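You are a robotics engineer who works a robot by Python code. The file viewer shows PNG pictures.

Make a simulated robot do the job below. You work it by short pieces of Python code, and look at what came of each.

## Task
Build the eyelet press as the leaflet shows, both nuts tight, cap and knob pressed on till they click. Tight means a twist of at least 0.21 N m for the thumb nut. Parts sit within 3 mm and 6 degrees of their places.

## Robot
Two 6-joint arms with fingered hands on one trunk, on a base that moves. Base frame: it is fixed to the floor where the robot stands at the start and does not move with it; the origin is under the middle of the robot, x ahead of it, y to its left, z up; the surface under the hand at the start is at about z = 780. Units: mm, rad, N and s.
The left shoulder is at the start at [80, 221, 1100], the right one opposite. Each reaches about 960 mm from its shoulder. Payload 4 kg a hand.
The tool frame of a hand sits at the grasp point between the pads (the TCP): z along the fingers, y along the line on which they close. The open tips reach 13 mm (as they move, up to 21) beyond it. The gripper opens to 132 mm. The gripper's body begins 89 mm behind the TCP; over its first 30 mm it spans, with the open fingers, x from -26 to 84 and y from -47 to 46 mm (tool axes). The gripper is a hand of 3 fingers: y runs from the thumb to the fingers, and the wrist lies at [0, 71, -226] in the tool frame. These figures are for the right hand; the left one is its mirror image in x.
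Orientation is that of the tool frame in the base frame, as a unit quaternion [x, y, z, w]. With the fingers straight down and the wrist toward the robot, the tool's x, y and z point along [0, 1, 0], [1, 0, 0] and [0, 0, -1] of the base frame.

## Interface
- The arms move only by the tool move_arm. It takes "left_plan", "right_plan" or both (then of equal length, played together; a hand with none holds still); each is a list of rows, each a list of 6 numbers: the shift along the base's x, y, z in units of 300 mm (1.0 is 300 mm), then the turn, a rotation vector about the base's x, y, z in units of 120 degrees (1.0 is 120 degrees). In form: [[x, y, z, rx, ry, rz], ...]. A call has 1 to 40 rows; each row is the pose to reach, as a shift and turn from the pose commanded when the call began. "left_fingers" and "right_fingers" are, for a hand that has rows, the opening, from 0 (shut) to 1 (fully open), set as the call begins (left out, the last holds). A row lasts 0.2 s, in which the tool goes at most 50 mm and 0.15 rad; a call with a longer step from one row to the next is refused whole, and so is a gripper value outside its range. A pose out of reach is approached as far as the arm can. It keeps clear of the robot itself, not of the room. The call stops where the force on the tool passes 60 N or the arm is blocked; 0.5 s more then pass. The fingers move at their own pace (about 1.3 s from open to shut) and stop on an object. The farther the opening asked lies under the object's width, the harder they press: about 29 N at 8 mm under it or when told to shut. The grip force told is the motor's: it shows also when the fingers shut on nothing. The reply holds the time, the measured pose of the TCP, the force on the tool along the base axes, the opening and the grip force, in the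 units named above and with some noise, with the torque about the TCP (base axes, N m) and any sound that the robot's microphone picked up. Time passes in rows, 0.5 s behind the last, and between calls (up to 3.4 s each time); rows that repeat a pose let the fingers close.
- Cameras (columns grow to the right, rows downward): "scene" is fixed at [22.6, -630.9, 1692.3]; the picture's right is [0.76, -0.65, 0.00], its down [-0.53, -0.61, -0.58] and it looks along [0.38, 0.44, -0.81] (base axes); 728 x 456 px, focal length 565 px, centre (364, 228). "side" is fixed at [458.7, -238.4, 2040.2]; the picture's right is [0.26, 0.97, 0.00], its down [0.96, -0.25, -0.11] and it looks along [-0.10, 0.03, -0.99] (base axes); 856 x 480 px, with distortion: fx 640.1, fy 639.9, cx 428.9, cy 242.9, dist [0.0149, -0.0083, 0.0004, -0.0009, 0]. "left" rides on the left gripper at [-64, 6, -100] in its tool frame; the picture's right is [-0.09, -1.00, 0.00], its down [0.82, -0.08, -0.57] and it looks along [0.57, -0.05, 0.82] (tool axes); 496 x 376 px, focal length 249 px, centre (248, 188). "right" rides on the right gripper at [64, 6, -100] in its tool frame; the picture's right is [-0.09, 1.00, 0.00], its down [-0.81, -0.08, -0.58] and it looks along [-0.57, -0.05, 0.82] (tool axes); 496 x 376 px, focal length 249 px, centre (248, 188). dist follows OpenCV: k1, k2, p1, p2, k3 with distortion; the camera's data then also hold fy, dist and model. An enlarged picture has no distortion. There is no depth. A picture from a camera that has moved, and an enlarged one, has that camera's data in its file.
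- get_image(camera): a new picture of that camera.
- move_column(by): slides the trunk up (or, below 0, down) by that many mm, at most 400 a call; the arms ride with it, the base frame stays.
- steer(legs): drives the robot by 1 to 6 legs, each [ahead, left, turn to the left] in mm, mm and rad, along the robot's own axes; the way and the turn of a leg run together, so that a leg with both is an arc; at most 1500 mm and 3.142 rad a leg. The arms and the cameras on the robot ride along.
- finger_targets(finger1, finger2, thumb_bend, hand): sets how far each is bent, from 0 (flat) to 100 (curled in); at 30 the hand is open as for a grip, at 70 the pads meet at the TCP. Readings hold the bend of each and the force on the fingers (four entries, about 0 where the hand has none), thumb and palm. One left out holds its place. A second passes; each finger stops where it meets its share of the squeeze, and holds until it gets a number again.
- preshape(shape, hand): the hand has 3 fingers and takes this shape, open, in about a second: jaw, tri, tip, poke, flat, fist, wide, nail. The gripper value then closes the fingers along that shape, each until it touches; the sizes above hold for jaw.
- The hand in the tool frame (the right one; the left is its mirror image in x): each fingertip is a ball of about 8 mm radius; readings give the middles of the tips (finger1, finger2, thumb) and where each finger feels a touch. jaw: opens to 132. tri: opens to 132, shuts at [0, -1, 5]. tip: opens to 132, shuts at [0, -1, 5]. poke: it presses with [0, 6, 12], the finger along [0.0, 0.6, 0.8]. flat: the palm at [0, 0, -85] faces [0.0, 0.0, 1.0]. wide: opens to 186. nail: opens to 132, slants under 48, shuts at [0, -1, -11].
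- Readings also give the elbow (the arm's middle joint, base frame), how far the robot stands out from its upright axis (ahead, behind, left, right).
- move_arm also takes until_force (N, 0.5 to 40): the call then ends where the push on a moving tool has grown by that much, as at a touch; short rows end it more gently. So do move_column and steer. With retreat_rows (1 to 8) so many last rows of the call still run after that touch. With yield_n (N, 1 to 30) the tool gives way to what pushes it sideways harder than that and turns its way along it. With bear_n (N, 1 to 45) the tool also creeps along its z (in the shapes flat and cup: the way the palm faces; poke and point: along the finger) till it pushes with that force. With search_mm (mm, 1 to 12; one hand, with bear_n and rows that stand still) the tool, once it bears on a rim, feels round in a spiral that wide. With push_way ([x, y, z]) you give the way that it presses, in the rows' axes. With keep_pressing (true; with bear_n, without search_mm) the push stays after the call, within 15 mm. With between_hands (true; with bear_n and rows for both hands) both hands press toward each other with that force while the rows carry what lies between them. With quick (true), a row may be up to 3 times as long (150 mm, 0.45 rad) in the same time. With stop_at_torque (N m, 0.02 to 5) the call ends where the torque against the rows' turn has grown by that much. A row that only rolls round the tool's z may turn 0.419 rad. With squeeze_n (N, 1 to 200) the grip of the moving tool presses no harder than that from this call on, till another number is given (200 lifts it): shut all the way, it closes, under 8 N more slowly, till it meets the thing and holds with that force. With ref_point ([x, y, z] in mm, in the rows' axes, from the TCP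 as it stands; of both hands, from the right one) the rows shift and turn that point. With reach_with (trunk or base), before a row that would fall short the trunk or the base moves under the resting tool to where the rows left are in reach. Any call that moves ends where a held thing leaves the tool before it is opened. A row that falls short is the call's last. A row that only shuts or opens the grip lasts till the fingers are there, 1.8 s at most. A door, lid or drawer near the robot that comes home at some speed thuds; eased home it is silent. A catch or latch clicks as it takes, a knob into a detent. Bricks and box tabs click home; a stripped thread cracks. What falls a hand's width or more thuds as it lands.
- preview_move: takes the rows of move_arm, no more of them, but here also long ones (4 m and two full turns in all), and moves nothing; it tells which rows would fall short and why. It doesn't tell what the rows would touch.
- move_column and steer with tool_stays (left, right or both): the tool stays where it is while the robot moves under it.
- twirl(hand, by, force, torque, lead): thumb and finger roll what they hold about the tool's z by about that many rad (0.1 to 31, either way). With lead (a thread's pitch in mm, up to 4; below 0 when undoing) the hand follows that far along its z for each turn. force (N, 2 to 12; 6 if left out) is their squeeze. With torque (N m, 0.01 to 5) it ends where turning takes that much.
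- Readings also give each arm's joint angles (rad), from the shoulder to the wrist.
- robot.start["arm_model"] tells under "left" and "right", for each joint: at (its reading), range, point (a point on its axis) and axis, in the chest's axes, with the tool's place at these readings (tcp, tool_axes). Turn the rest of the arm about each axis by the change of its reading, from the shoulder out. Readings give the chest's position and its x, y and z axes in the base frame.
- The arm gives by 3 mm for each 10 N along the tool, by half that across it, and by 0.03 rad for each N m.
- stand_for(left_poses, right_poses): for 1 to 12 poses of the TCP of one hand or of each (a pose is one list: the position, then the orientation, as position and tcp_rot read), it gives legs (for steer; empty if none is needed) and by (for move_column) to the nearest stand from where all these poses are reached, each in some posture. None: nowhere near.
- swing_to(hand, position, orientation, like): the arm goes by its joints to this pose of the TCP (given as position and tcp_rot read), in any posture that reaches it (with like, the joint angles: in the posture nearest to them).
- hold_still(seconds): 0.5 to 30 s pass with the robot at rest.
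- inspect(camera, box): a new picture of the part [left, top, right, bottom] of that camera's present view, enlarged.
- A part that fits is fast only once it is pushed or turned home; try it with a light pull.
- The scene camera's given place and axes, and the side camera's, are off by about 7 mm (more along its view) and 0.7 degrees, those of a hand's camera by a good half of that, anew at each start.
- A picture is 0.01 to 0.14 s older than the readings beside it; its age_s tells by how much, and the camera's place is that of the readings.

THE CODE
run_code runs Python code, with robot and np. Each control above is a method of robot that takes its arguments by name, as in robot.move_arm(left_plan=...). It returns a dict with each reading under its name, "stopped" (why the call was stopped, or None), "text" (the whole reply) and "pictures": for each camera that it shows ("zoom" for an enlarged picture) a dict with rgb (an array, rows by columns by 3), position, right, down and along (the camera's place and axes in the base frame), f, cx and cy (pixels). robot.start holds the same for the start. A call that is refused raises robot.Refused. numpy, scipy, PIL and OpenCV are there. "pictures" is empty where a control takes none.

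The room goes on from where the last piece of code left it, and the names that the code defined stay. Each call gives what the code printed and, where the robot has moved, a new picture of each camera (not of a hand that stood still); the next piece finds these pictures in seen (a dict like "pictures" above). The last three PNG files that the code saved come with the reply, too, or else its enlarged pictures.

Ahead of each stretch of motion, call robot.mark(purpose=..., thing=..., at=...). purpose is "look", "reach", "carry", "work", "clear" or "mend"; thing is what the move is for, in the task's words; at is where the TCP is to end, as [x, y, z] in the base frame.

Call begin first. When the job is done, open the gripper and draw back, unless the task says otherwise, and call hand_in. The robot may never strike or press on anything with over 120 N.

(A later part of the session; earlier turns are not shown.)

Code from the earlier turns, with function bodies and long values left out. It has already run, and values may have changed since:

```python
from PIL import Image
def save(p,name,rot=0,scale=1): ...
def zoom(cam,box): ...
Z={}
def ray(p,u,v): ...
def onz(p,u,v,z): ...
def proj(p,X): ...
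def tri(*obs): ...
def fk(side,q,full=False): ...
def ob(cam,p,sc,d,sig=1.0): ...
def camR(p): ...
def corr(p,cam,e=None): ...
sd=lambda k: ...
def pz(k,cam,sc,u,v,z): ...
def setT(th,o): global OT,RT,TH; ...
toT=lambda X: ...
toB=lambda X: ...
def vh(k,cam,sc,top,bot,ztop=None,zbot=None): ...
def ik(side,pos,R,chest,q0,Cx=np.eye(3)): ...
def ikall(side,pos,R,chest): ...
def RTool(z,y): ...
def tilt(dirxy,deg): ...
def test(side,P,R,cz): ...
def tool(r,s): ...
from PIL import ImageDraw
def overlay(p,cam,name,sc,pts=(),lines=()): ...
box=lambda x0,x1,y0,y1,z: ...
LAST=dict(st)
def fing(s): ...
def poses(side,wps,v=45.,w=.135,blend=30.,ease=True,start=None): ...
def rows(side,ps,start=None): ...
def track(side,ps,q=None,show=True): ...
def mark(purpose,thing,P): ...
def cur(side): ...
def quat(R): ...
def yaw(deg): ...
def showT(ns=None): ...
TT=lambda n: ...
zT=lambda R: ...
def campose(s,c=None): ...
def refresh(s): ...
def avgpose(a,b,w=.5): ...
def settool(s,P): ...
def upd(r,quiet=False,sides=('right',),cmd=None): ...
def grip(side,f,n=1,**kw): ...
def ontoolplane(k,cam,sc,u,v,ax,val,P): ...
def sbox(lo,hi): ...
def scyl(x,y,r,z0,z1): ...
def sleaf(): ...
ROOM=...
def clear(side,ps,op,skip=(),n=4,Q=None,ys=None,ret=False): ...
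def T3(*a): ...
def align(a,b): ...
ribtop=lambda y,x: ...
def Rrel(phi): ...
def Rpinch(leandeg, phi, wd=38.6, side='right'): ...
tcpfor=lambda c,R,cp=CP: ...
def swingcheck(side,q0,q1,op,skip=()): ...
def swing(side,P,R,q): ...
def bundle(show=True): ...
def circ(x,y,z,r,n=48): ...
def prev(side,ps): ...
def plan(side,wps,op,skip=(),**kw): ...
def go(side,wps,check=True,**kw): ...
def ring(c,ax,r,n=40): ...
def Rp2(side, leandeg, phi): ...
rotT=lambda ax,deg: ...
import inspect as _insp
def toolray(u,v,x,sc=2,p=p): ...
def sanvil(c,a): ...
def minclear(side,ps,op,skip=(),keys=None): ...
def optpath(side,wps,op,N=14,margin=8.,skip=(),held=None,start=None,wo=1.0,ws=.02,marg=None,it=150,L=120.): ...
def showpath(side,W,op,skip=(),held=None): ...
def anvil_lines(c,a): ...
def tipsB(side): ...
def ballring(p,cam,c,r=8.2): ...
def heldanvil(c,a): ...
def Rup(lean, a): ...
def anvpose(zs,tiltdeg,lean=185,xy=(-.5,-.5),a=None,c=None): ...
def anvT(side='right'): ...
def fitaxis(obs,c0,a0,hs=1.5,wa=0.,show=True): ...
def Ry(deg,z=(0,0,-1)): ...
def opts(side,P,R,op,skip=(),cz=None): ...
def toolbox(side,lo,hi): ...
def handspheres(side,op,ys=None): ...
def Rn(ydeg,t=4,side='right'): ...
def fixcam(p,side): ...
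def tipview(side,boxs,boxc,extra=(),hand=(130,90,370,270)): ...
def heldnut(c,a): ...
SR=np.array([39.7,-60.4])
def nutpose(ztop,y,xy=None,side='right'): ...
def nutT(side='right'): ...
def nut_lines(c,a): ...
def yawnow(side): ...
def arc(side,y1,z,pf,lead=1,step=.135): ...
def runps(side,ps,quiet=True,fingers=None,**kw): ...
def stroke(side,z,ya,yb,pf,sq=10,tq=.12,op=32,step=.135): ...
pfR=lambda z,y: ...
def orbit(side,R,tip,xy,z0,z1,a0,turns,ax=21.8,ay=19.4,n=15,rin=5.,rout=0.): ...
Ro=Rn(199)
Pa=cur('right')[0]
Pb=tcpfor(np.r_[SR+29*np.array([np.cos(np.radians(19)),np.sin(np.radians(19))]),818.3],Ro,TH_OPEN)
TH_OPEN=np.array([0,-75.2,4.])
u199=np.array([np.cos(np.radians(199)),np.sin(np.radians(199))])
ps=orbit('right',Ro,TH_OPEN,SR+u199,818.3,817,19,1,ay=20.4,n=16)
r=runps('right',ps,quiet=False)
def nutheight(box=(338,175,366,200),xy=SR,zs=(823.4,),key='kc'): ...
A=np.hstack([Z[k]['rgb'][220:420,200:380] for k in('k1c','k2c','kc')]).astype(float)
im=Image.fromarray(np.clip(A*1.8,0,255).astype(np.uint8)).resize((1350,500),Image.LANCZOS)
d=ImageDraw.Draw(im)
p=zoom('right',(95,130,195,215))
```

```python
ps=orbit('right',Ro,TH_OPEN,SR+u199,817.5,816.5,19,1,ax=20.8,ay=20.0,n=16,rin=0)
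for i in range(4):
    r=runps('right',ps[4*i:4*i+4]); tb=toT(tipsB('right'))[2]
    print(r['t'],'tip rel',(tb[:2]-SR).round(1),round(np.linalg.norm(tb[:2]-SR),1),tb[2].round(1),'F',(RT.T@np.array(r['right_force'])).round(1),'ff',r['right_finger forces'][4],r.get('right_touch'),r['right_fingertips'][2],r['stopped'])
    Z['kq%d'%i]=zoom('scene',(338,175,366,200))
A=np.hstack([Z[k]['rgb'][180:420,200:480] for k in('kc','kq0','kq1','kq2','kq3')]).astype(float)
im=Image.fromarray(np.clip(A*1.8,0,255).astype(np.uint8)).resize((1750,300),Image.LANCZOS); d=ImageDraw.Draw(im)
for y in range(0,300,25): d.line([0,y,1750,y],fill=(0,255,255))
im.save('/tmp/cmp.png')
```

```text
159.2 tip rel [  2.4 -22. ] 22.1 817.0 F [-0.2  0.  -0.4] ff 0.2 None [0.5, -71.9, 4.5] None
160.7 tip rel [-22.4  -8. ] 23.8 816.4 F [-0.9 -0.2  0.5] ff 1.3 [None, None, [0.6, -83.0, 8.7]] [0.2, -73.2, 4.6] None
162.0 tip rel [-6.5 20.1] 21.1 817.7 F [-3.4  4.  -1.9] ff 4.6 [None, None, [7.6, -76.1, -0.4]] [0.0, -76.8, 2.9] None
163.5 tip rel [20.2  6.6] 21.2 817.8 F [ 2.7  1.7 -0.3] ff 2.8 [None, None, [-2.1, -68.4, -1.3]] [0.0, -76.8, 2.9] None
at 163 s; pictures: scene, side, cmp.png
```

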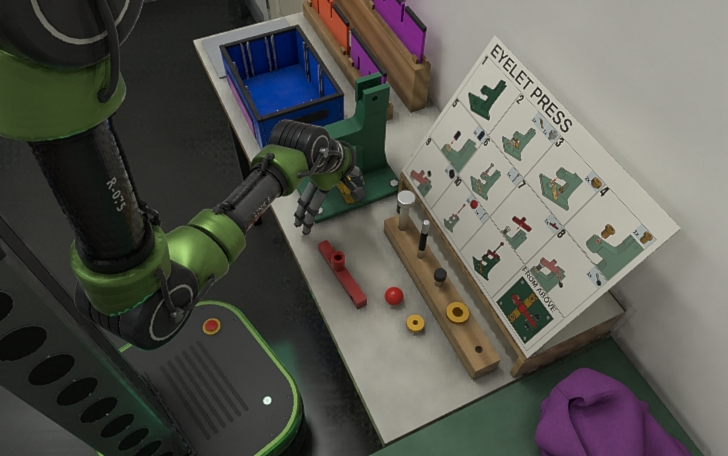

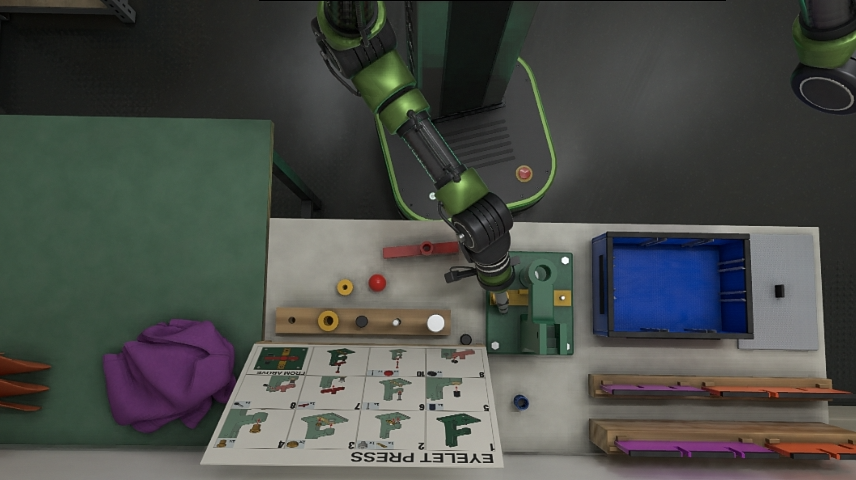

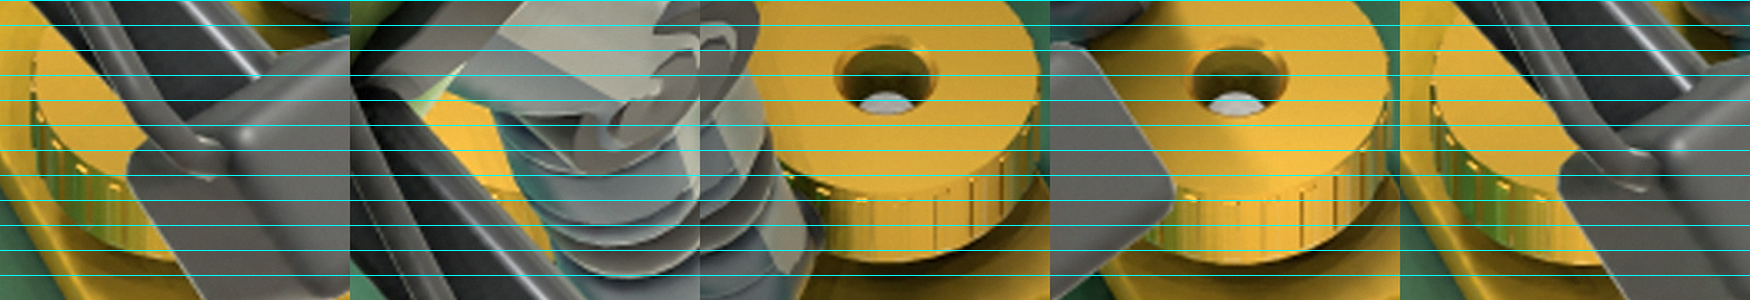

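```python
ps=orbit('right',Ro,TH_OPEN,SR+[.1,.6],816.5,814.3,19,2.25,ax=19.9,ay=18.6,n=16,rin=0)
ps=orbit('right',Ro,TH_OPEN,SR+[.1,.6],816.5,814.3,19,2.5,ax=19.9,ay=18.6,n=16,rin=0)
r=runps('right',ps); tb=toT(tipsB('right'))[2]
print(r['t'],'tip rel',(tb[:2]-SR).round(1),round(np.linalg.norm(tb[:2]-SR),1),tb[2].round(1),'F',(RT.T@np.array(r['right_force'])).round(1),'ff',r['right_finger forces'][4],r.get('right_touch'),r['right_fingertips'][2],r['stopped'])
nutheight(zs=(821.9,817.3))
```

```text
172.2 tip rel [-20.6  -7.1] 21.8 811.7 F [-3.2 -3.7 -0.1] ff 4.2 [None, None, [-4.2, -79.7, 9.9]] [-0.1, -72.4, 6.6] None
at 172 s; pictures: scene, right, side, o1.png
```

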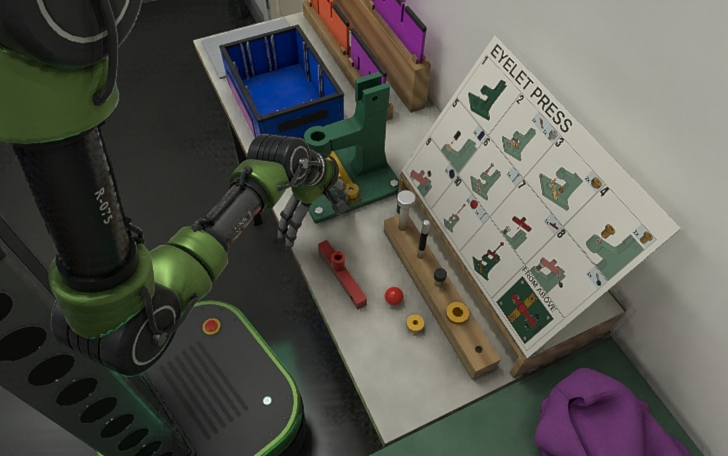

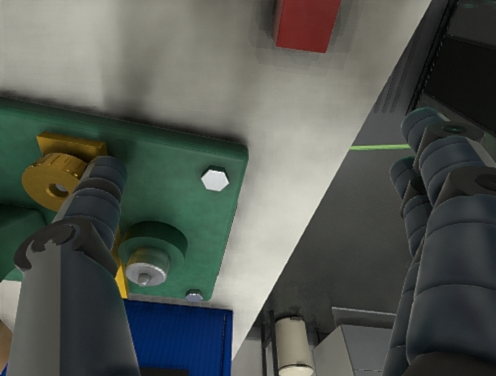

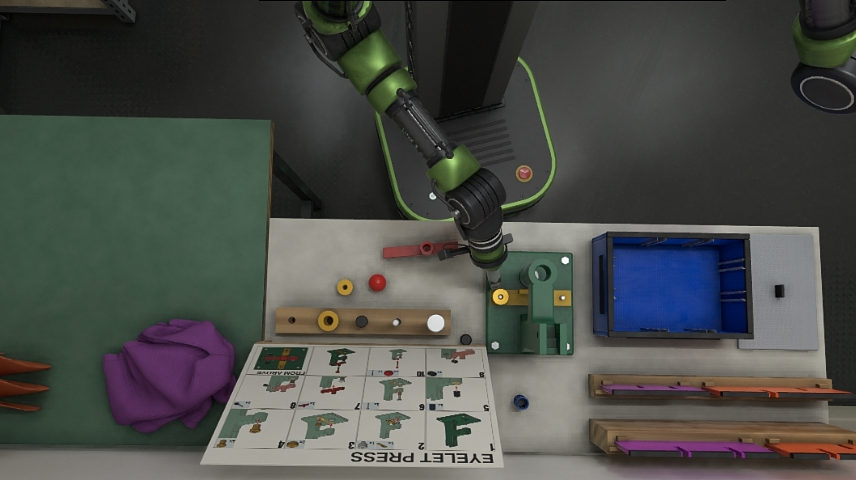

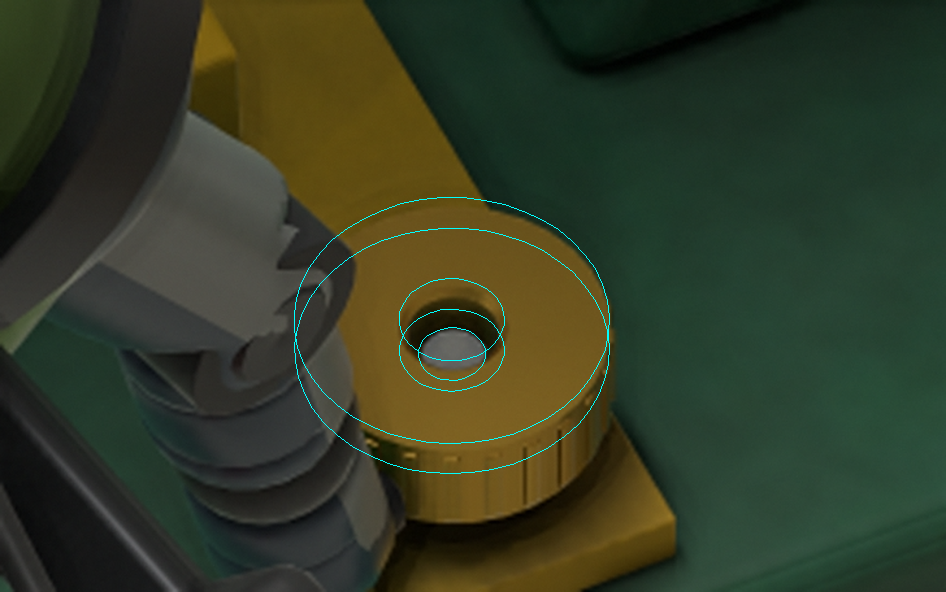

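```python
Z['kA']=Z['kc']
ps=orbit('right',Ro,TH_OPEN,SR+[0,.4],816.3,816,199,1,ax=20.3,ay=19.3,n=16,rin=0)
r=runps('right',ps); tb=toT(tipsB('right'))[2]
print(r['t'],'tip rel',(tb[:2]-SR).round(1),round(np.linalg.norm(tb[:2]-SR),1),tb[2].round(1),'F',(RT.T@np.array(r['right_force'])).round(1),'ff',r['right_finger forces'][4],r.get('right_touch'),r['right_fingertips'][2],r['stopped'])
nutheight(zs=(820.5,817.3))
A=np.hstack([Z[k]['rgb'][140:420,260:500] for k in('kA','kc')]).astype(float)
im=Image.fromarray(np.clip(A*1.8,0,255).astype(np.uint8)).resize((1200,700),Image.LANCZOS); d=ImageDraw.Draw(im)
for y in range(0,700,50): d.line([0,y,1200,y],fill=(0,255,255))
im.save('/tmp/cmp.png')
```

```text
176.1 tip rel [-22.5  -8.7] 24.2 813.3 F [-4.1 -1.  -0.1] ff 4.3 [None, None, [-4.1, -77.7, 9.0]] [0.8, -70.3, 6.4] None
at 176 s; pictures: scene, side, o1.png, cmp.png
```

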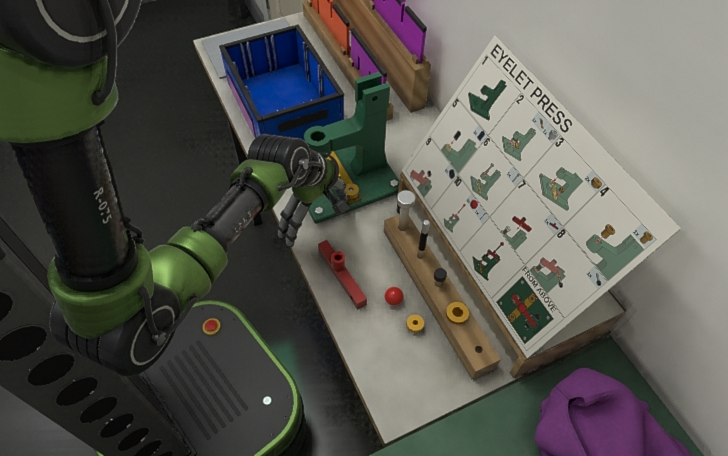

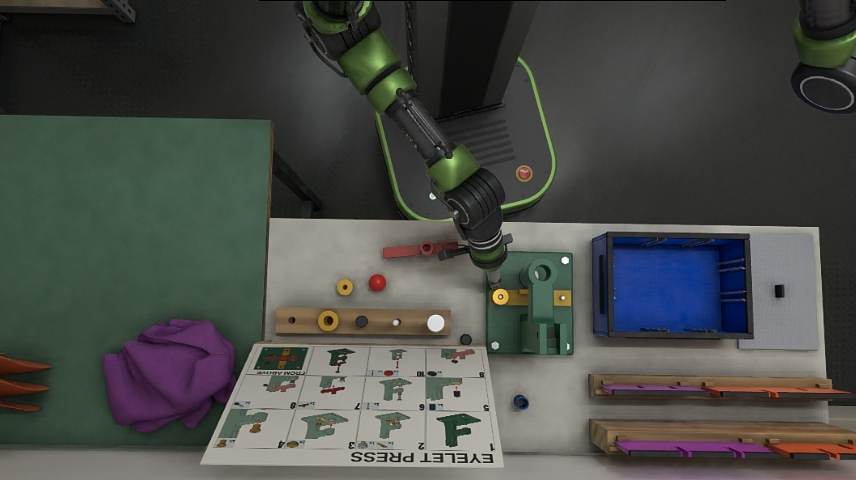

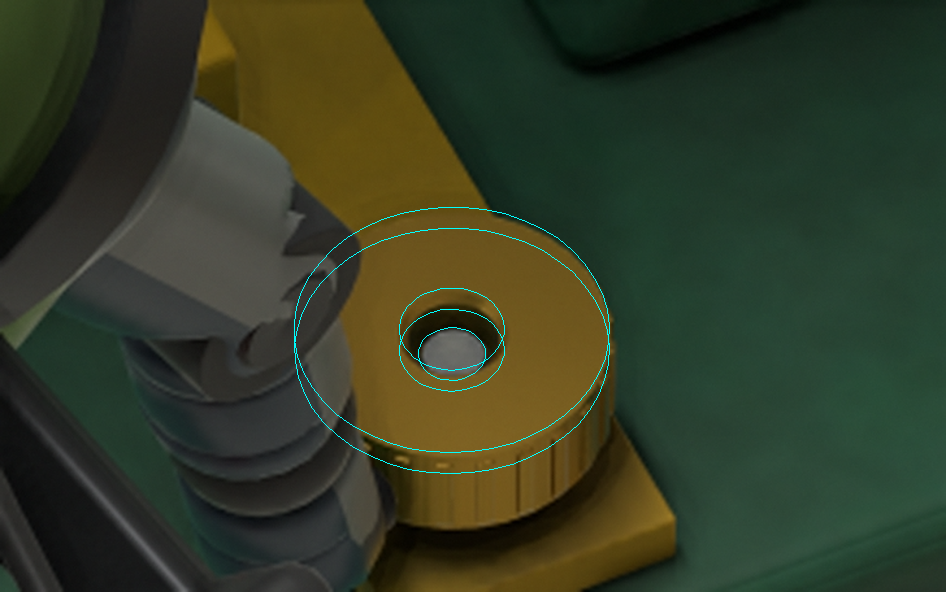

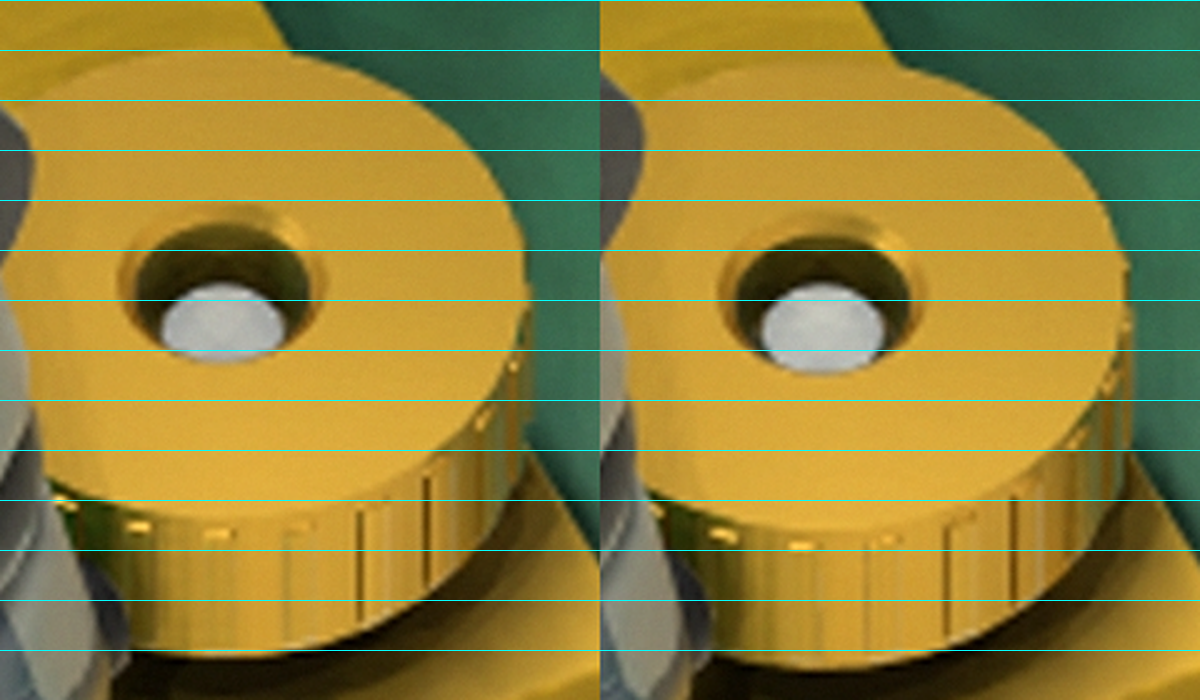

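```python
def cmpv(keys,sl=(slice(140,440),slice(260,500))):
    A=np.hstack([Z[k]['rgb'][sl] for k in keys]).astype(float); W_,H_=int(A.shape[1]*2.5),int(A.shape[0]*2.5)
    im=Image.fromarray(np.clip(A*1.8,0,255).astype(np.uint8)).resize((W_,H_),Image.LANCZOS); d=ImageDraw.Draw(im)
    for y in range(0,H_,50): d.line([0,y,W_,y],fill=(0,255,255))
    im.save('/tmp/cmp.png')
def tipstate(side,r,xy):
    tb=toT(tipsB(side))[2]; print(r['t'],'tip rel',(tb[:2]-xy).round(1),round(np.linalg.norm(tb[:2]-xy),1),tb[2].round(1),'F',(RT.T@np.array(r[side+'_force'])).round(1),'ff',r[side+'_finger forces'],r.get(side+'_touch'),r[side+'_fingertips'],r['stopped'])
Z['kA']=Z['kc']
r=runps('right',orbit('right',Ro,TH_OPEN,SR+[0,.4],815.8,815,199,2,ax=20.3,ay=19.3,n=16,rin=0)); tipstate('right',r,SR)
nutheight(zs=(819.6,817.3)); cmpv(('kA','kc'))
```

```text
181.5 tip rel [  6.  -18.5] 19.5 822.6 F [-0.8 -4.6  1.7] ff [0.1, 0.1, 0.0, 0.0, 0.6, 0.0] [None, None, [-5.3, -82.4, 4.1]] [[11.4, 74.3, 4.4], [-11.9, 72.6, 5.5], [0.4, -83.8, 0.0]] stopped in row 23 (right hand): the force on the tool passed its limit at 61 N (the readings are from after the stop); the commanded pose is now the measured one
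at 181 s; hardest force stop 61 N; pictures: scene, right, side, o1.png, cmp.png
```

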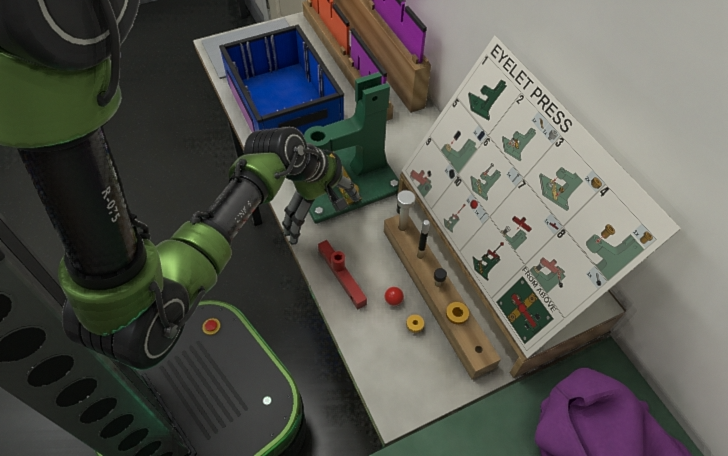

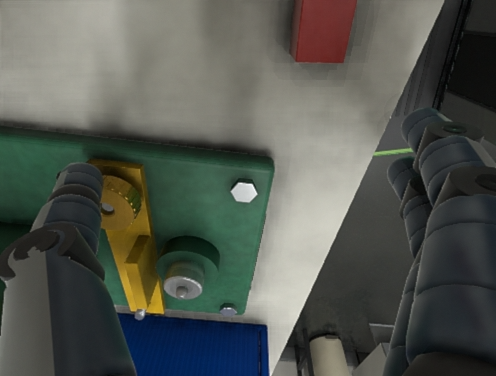

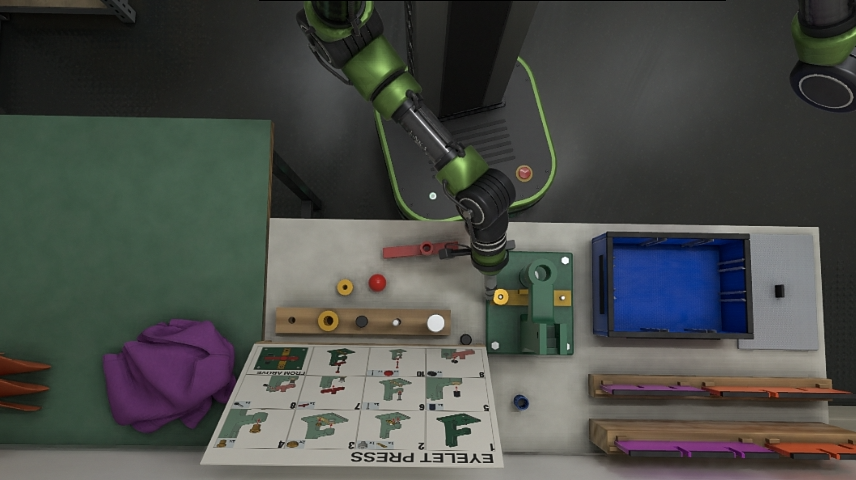

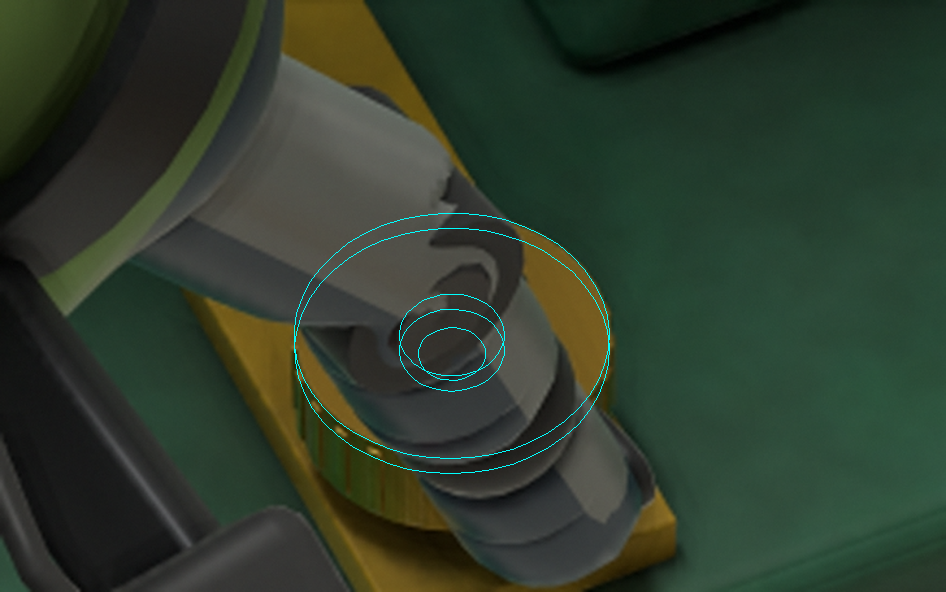

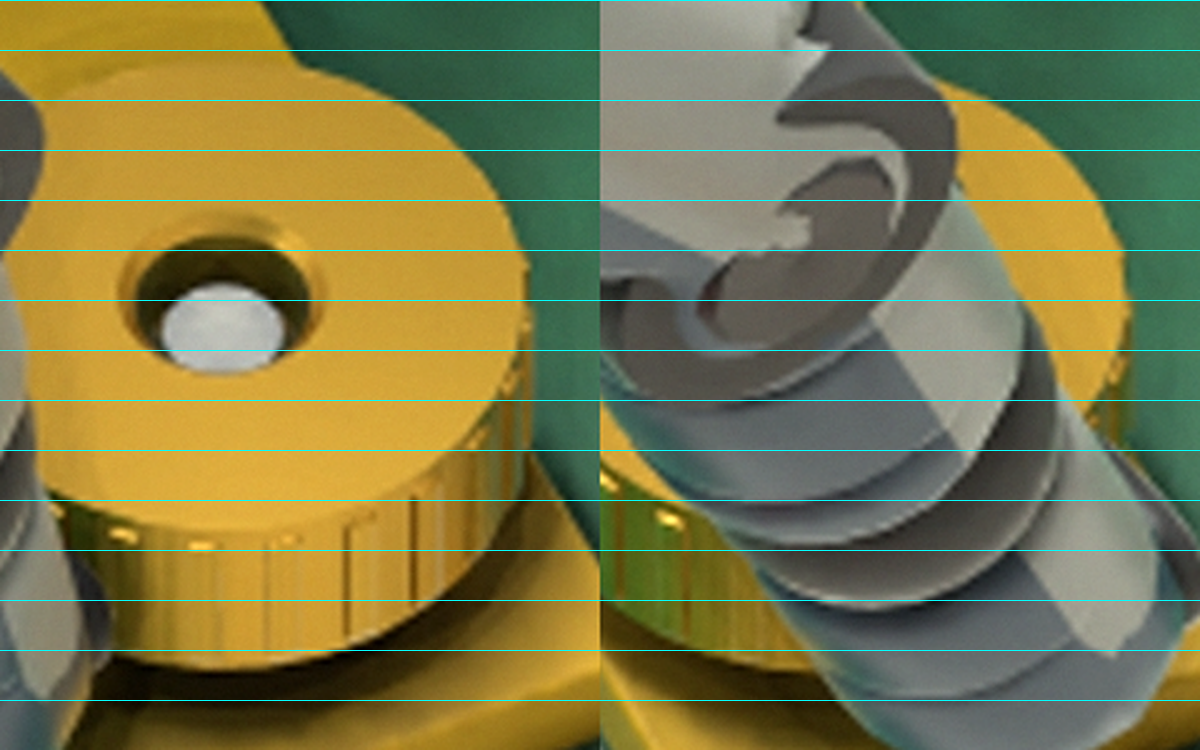

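```python
print('\n'.join(l for l in r['text'].split('\n') if not l.startswith('left')))
print(cur('right')[0],zT(cur('right')[1]))
Z['j1s']=zoom('side',(475,272,545,322)); overlay(Z['j1s'],'side','/tmp/o1.png',1.3,lines=[circ(*SR,819.6,15),circ(*SR,816.7,3.2)])
Z['j1h']=zoom('right',(40,140,220,330)); save(Z['j1h'],'/tmp/o2.png',scale=2)
Z['j1c']=zoom('scene',(300,140,400,215)); save(Z['j1c'],'/tmp/o3.png',scale=1.4)
```

```text
t: 181.5
right_position: [385.9, -104.8, 821.0]
right_tcp_rot: [-0.688, 0.725, -0.005, 0.007]
right_force: [-2.0, -4.2, 1.7]
right_moment: [0.1, -0.18, -0.22]
right_opening: 131.1
right_finger_force: 0.1
right_shape: tip
right_bend: [30.0, 31.0, 26.0]
right_finger forces: [0.1, 0.1, 0.0, 0.0, 0.6, 0.0]
right_fingertips: [[11.4, 74.3, 4.4], [-11.9, 72.6, 5.5], [0.4, -83.8, 0.0]]
right_touch: [-, -, [-5.3, -82.4, 4.1]]
right_joint angles: [-0.475, -0.302, 0.0, 1.766, -0.445, -0.871, -2.428]
right_elbow: [13.4, -253.8, 1124.4]
right joints allow a turn about the tool's z of: [1.92, -0.175]
trunk travel left (down, up): [-742.0, 98.0]
robot x, y, heading: [-1.2, 3.5, -0.004]
stands out: [615.0, 290.0, 704.0, 324.0]
chest position: [-0.0, -1.0, 1488.5]
chest axes: [[1.0, 0.0006, -0.0003], [-0.0006, 1.0, 0.0008], [0.0003, -0.0008, 1.0]]
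stops so far: 1, the hardest at 61 N
stopped in row 23 (right hand): the force on the tool passed its limit at 61 N (the readings are from after the stop); the commanded pose is now the measured one
[-36.2  -96.5  821.14] [ 0.02  0.01 -1.  ]
at 181 s; pictures: o1.png, o2.png, o3.png
```

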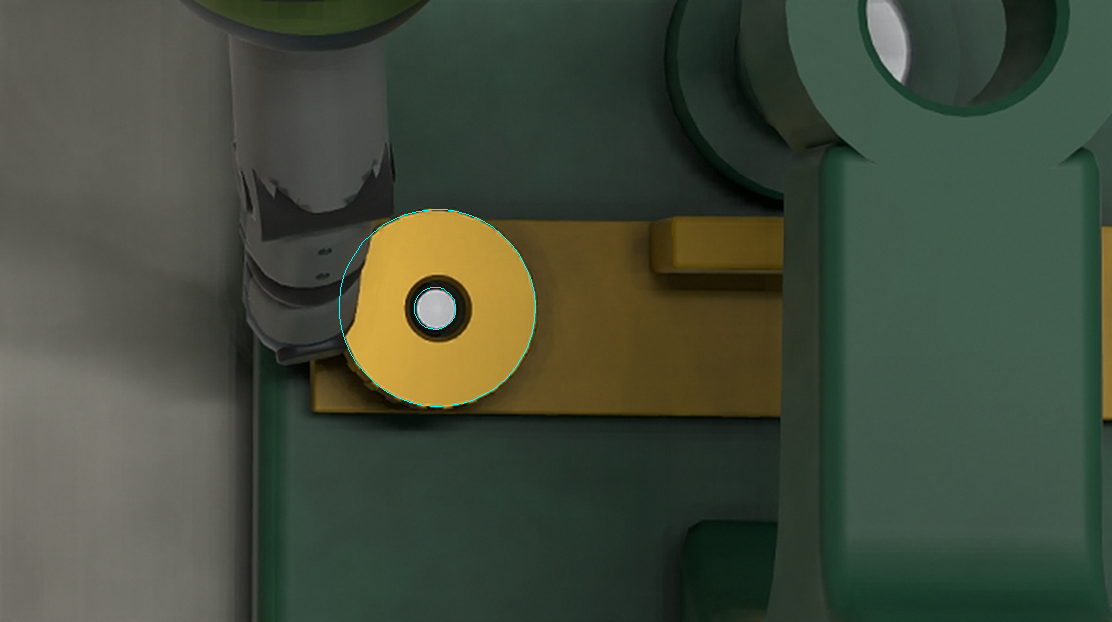

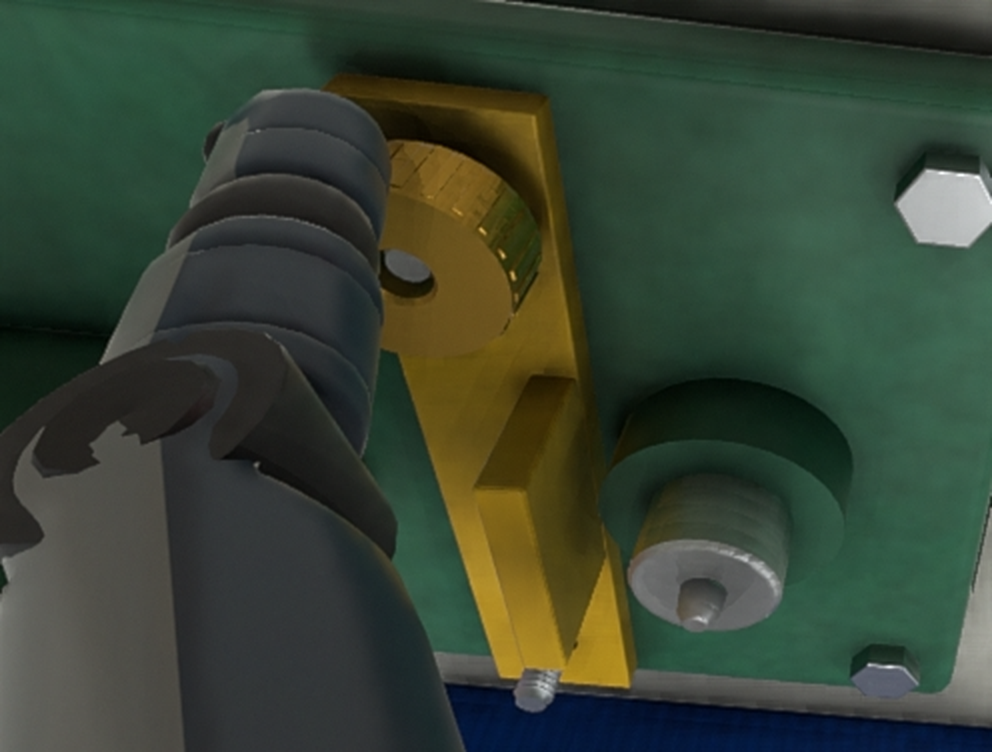

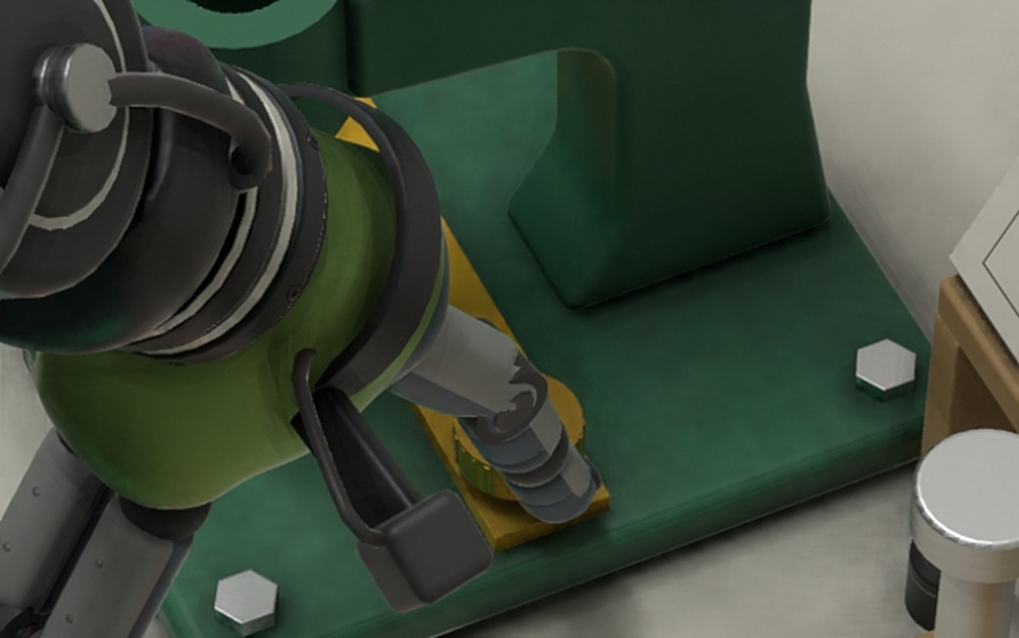

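```python
mark('mend','thumb nut',nutpose(819.6,200)[0])
P,R=cur('right')
r=go('right',[(P+[7,-7,0],R),(P+[8,-10,8],R),(P+[14,-4,22],Rn(197))],v=7,w=.04,blend=3,until_force=8); tipstate('right',r,SR)
nutheight(zs=(819.6,817.3)); cmpv(('kA','kc'))
```

```text
t 183.6 stopped: None
right T [-20.57 -98.38 844.94] z [-0.017, 0.074, -0.997] y [-0.952, -0.307, -0.007] F [-1.13 -0.42 -0.4 ] M [-0.01 -0.   -0.02] open 131.1 grip 0.1 q [-0.35 -0.31  1.84 -0.19 -0.84 -2.73]
  > right joints allow a turn about the tool's z of: [1.92, 0.0]
  > stops so far: 1, the hardest at 61 N
183.6 tip rel [ 11.2 -14.1] 18.0 841.8 F [-1.1 -0.4 -0.4] ff [0.1, 0.1, 0.0, 0.0, 0.0, 0.0] None [[12.2, 74.0, 4.9], [-11.9, 72.6, 5.5], [-0.5, -75.3, 3.7]] None
at 184 s; pictures: scene, right, side, o1.png, cmp.png
```

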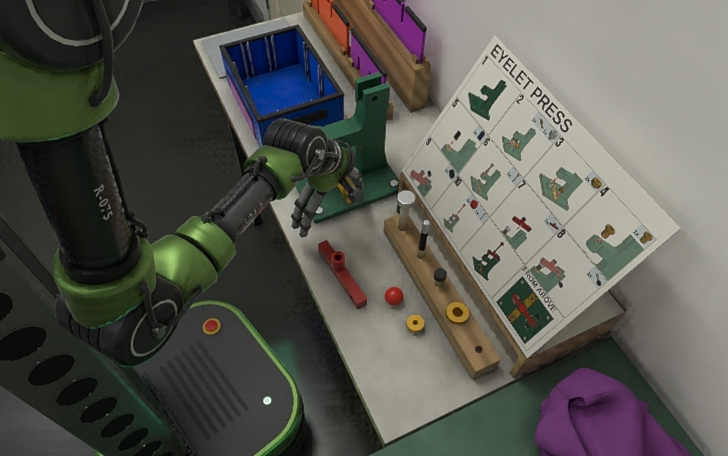

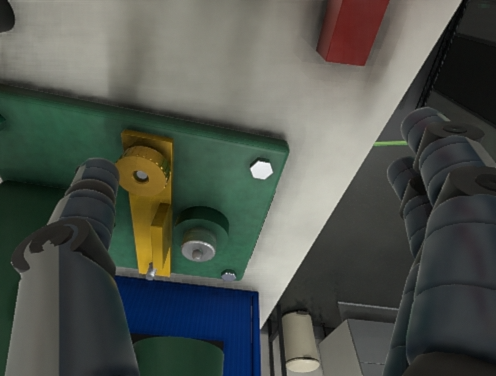

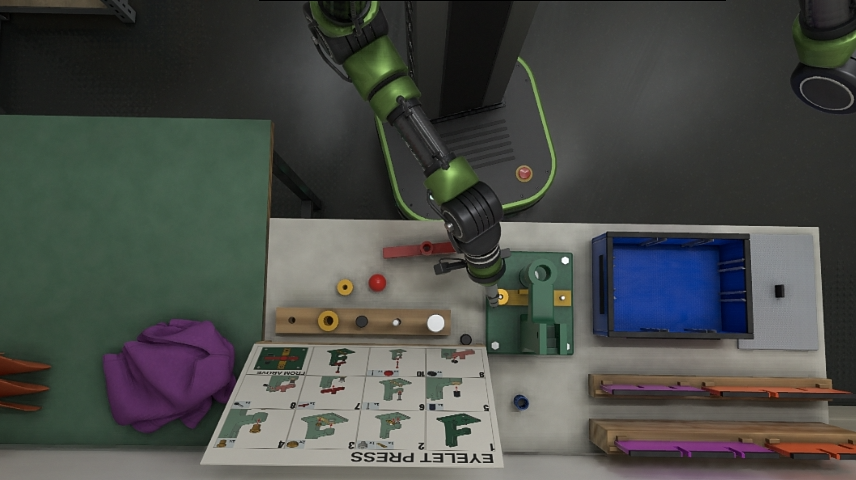

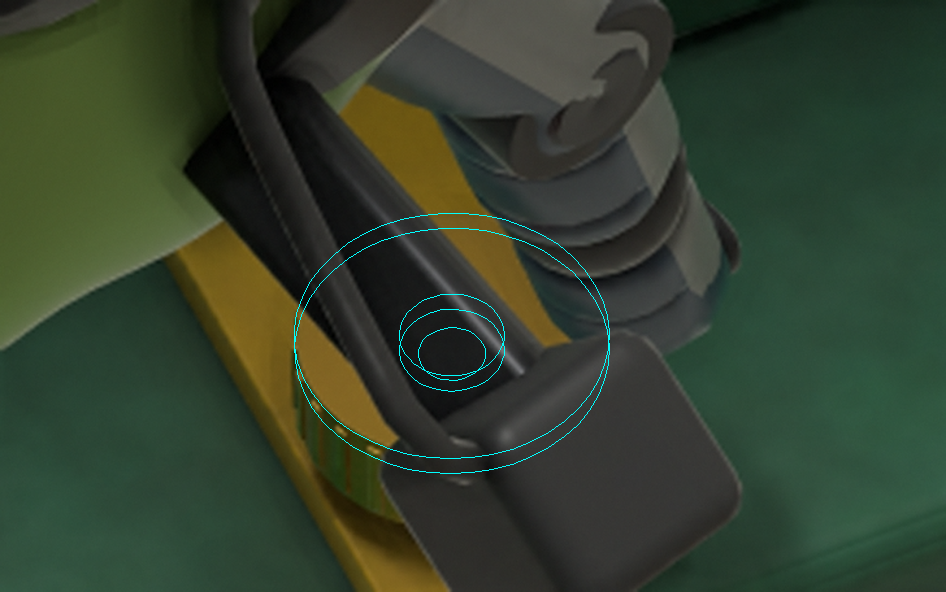

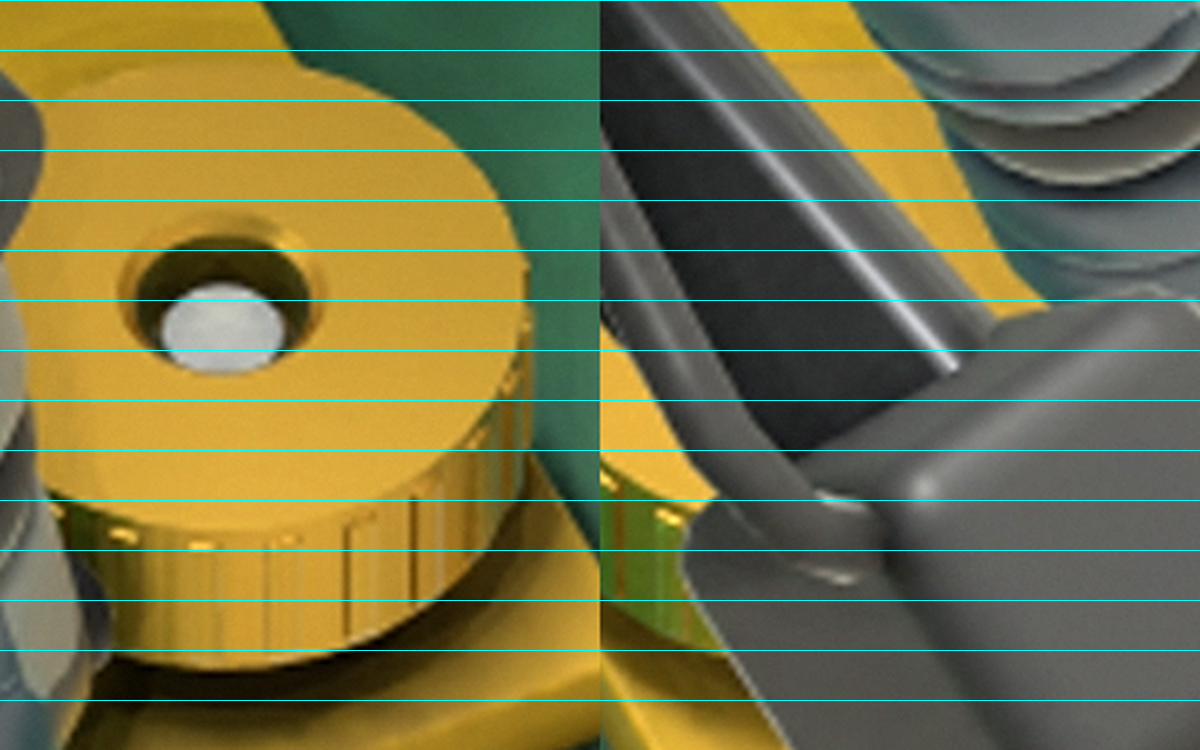

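```python
ROOM['nutRon']=scyl(*SR,15,801,819.6) if 'scyl' in globals() else None
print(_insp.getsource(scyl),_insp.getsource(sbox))
P,R=cur('right'); Pg,Rg=nutpose(819.3,198)
wp=[(np.r_[P[:2]*.3+Pg[:2]*.7+[0,-4],846],Rg),(np.r_[Pg[:2],840],Rg),(np.r_[Pg[:2],830],Rg),(Pg,Rg)]
ps=poses('right',wp,v=11,blend=5); print(len(ps))
for i,pr in enumerate(ps): 
    op=max(34,132-20*i); print(i,op,toT(pr[0]),[(k,v[0],v[1]) for k,v in clear('right',[pr],op,('studR',),ret=True)[:3]])
```

```text
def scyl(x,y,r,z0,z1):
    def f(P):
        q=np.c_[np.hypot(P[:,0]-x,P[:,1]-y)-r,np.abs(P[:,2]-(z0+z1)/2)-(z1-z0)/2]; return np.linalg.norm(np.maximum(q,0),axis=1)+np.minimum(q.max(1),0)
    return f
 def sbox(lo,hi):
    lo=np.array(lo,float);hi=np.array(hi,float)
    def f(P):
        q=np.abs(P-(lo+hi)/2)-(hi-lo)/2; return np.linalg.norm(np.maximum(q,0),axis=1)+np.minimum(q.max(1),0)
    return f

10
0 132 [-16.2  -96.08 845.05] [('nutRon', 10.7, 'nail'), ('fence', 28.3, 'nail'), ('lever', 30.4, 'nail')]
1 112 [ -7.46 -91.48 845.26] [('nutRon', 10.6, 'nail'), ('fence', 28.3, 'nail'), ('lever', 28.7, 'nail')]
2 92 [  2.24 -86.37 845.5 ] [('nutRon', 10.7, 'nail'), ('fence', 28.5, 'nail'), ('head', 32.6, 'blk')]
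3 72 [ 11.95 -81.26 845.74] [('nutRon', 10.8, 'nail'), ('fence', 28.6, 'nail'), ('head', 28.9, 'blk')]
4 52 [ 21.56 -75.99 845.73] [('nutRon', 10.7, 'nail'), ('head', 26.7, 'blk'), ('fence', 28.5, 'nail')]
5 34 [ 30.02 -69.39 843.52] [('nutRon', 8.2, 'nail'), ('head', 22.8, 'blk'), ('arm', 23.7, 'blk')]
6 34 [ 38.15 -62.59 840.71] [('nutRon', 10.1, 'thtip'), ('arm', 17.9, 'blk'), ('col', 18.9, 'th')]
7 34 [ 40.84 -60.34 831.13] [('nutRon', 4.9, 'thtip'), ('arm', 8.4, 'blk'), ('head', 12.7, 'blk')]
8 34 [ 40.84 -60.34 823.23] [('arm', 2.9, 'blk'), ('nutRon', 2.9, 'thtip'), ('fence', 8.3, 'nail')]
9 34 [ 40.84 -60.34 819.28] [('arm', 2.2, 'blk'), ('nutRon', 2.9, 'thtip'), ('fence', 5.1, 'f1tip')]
at 184 s; pictures: none, as the robot has not moved
```

```python
mark('work','thumb nut',Pg)
ps=ps[:7]+poses('right',[(Pg,Rg)],v=6,start=ps[6])
r=runps('right',ps,fingers=34/132,quiet=False); fing('right')
Z['k4']=zoom('right',(205,120,305,200)); save(Z['k4'],'/tmp/k4.png',scale=1.5)
nutheight(zs=(819.6,))
```

```text
t 187.0 stopped: None
right T [ 41.18 -59.88 819.91] z [-0.023, 0.068, -0.997] y [-0.95, -0.312, 0.0] F [1.14 0.   0.  ] M [ 0.01 -0.02  0.02] open 35.3 grip 0.1 q [-0.33 -0.1   1.59 -0.17 -0.8  -2.76]
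  > right joints allow a turn about the tool's z of: [2.269, 0.0]
  > stops so far: 1, the hardest at 61 N
right bend [60.0, 60.0, 59.0] ff [0.0, 0.0, 0.1, 0.0, 0.1, 0.1] tips [[11.9, 25.4, 4.7], [-12.3, 25.6, 4.7], [-0.4, -25.9, 4.4]]
at 187 s; pictures: scene, right, side, k4.png, o1.png
```

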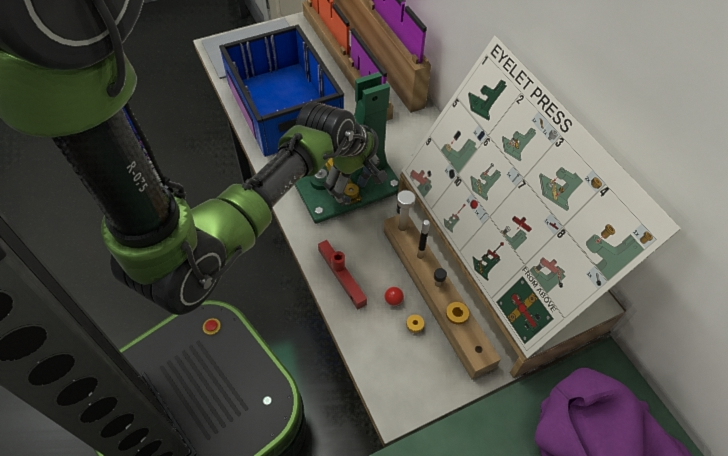

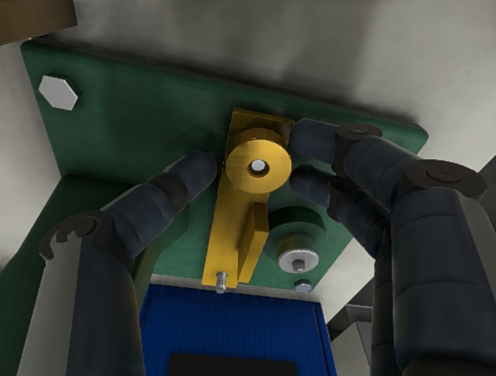

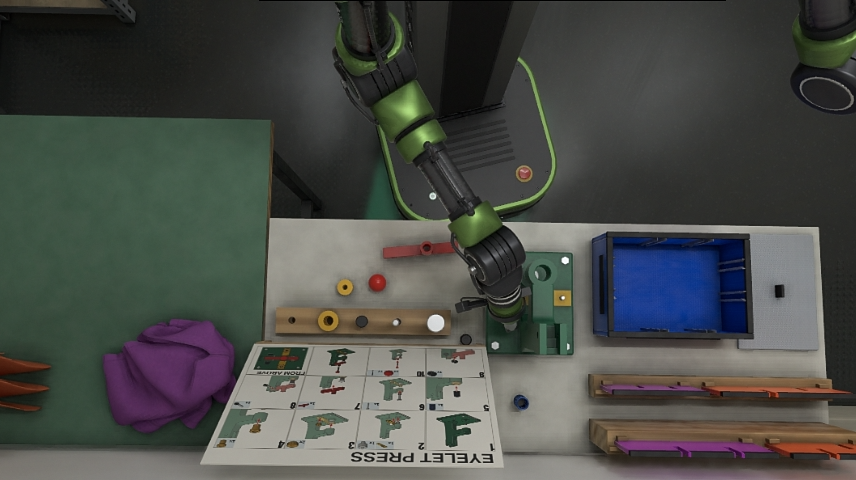

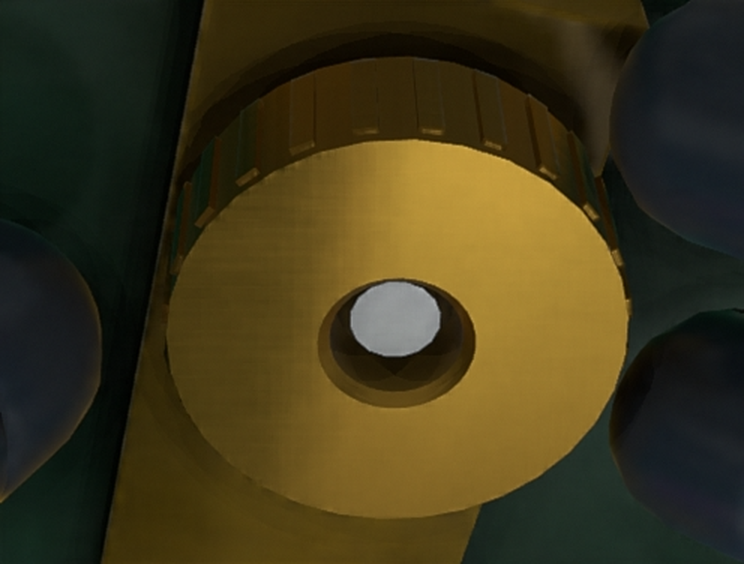

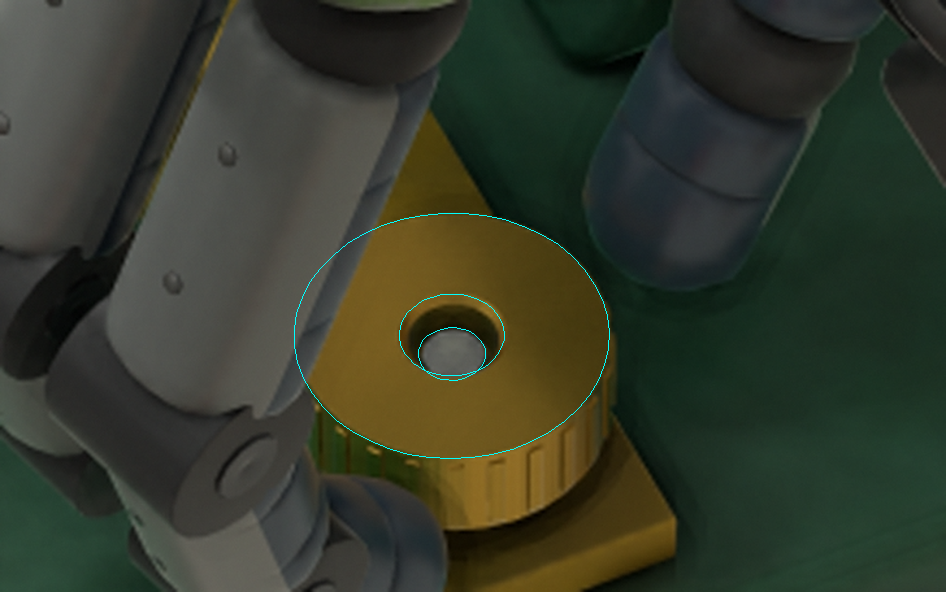

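```python
P0,R0=tool(LAST,'right'); settool('right',(P0-R0@np.array([.4,1.7,0]),R0))
r=go('right',[nutpose(819.3,198)],fingers=0,squeeze_n=20,hold=4,ease=False); fing('right')
Z['k5']=zoom('right',(205,120,305,200))
r=runps('right',arc('right',160,819.3,pfR,lead=0,step=.04),quiet=False,stop_at_torque=.27); fing('right'); print(yawnow('right'))
Z['k6']=zoom('right',(205,120,305,200)); save(Z['k5'],'/tmp/k5.png',scale=1.5); save(Z['k6'],'/tmp/k6.png',scale=1.5)
nutheight(zs=(819.6,))
```

```text
t 188.7 stopped: None
right T [ 39.98 -60.73 818.95] z [-0.022, 0.069, -0.997] y [-0.95, -0.311, -0.0] F [ 1.2 -0.6  0.2] M [-0.02  0.05 -0.06] open 23.4 grip 18.0 q [-0.33 -0.11  1.59 -0.17 -0.8  -2.76]
  > right_mean force: [0.11, -0.42, 0.19]
  > right_touch: [[9.3, 11.5, 5.9], [-9.9, 13.2, 4.3], [-2.1, -14.1, 3.5]]
  > right joints allow a turn about the tool's z of: [2.269, 0.0]
  > stops so far: 1, the hardest at 61 N
right bend [65.0, 64.0, 62.0] ff [5.2, 5.8, 0.0, 0.0, 12.0, 0.0] tips [[12.4, 16.3, 4.8], [-12.0, 18.3, 5.1], [0.3, -20.4, 2.9]]
t 193.8 stopped: stopped in row 15 (right hand): the torque grew by the amount asked; the commanded pose is now the measured one
right T [ 39.44 -62.85 817.92] z [0.009, 0.064, -0.998] y [-0.99, 0.139, -0.0] F [-0.1  -0.75  0.1 ] M [-0.05  0.01  0.19] open 23.2 grip 19.6 q [-0.42 -0.08  1.56 -0.55 -1.   -2.1 ]
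  > right_touch: [[8.2, 10.8, 3.3], [-8.4, 15.6, 4.5], [-0.1, -12.8, 3.8]]
  > right joints allow a turn about the tool's z of: [1.92, -0.524]
  > stops so far: 1, the hardest at 61 N
  > stopped in row 15 (right hand): the torque grew by the amount asked; the commanded pose is now the measured one
right bend [68.0, 64.0, 62.0] ff [13.0, 12.4, 0.0, 0.0, 17.9, 0.1] tips [[11.9, 12.8, 3.8], [-12.0, 18.6, 4.8], [-0.3, -18.6, 2.6]]
171.98946309667872
at 194 s; pictures: scene, right, side, k5.png, k6.png, o1.png
```

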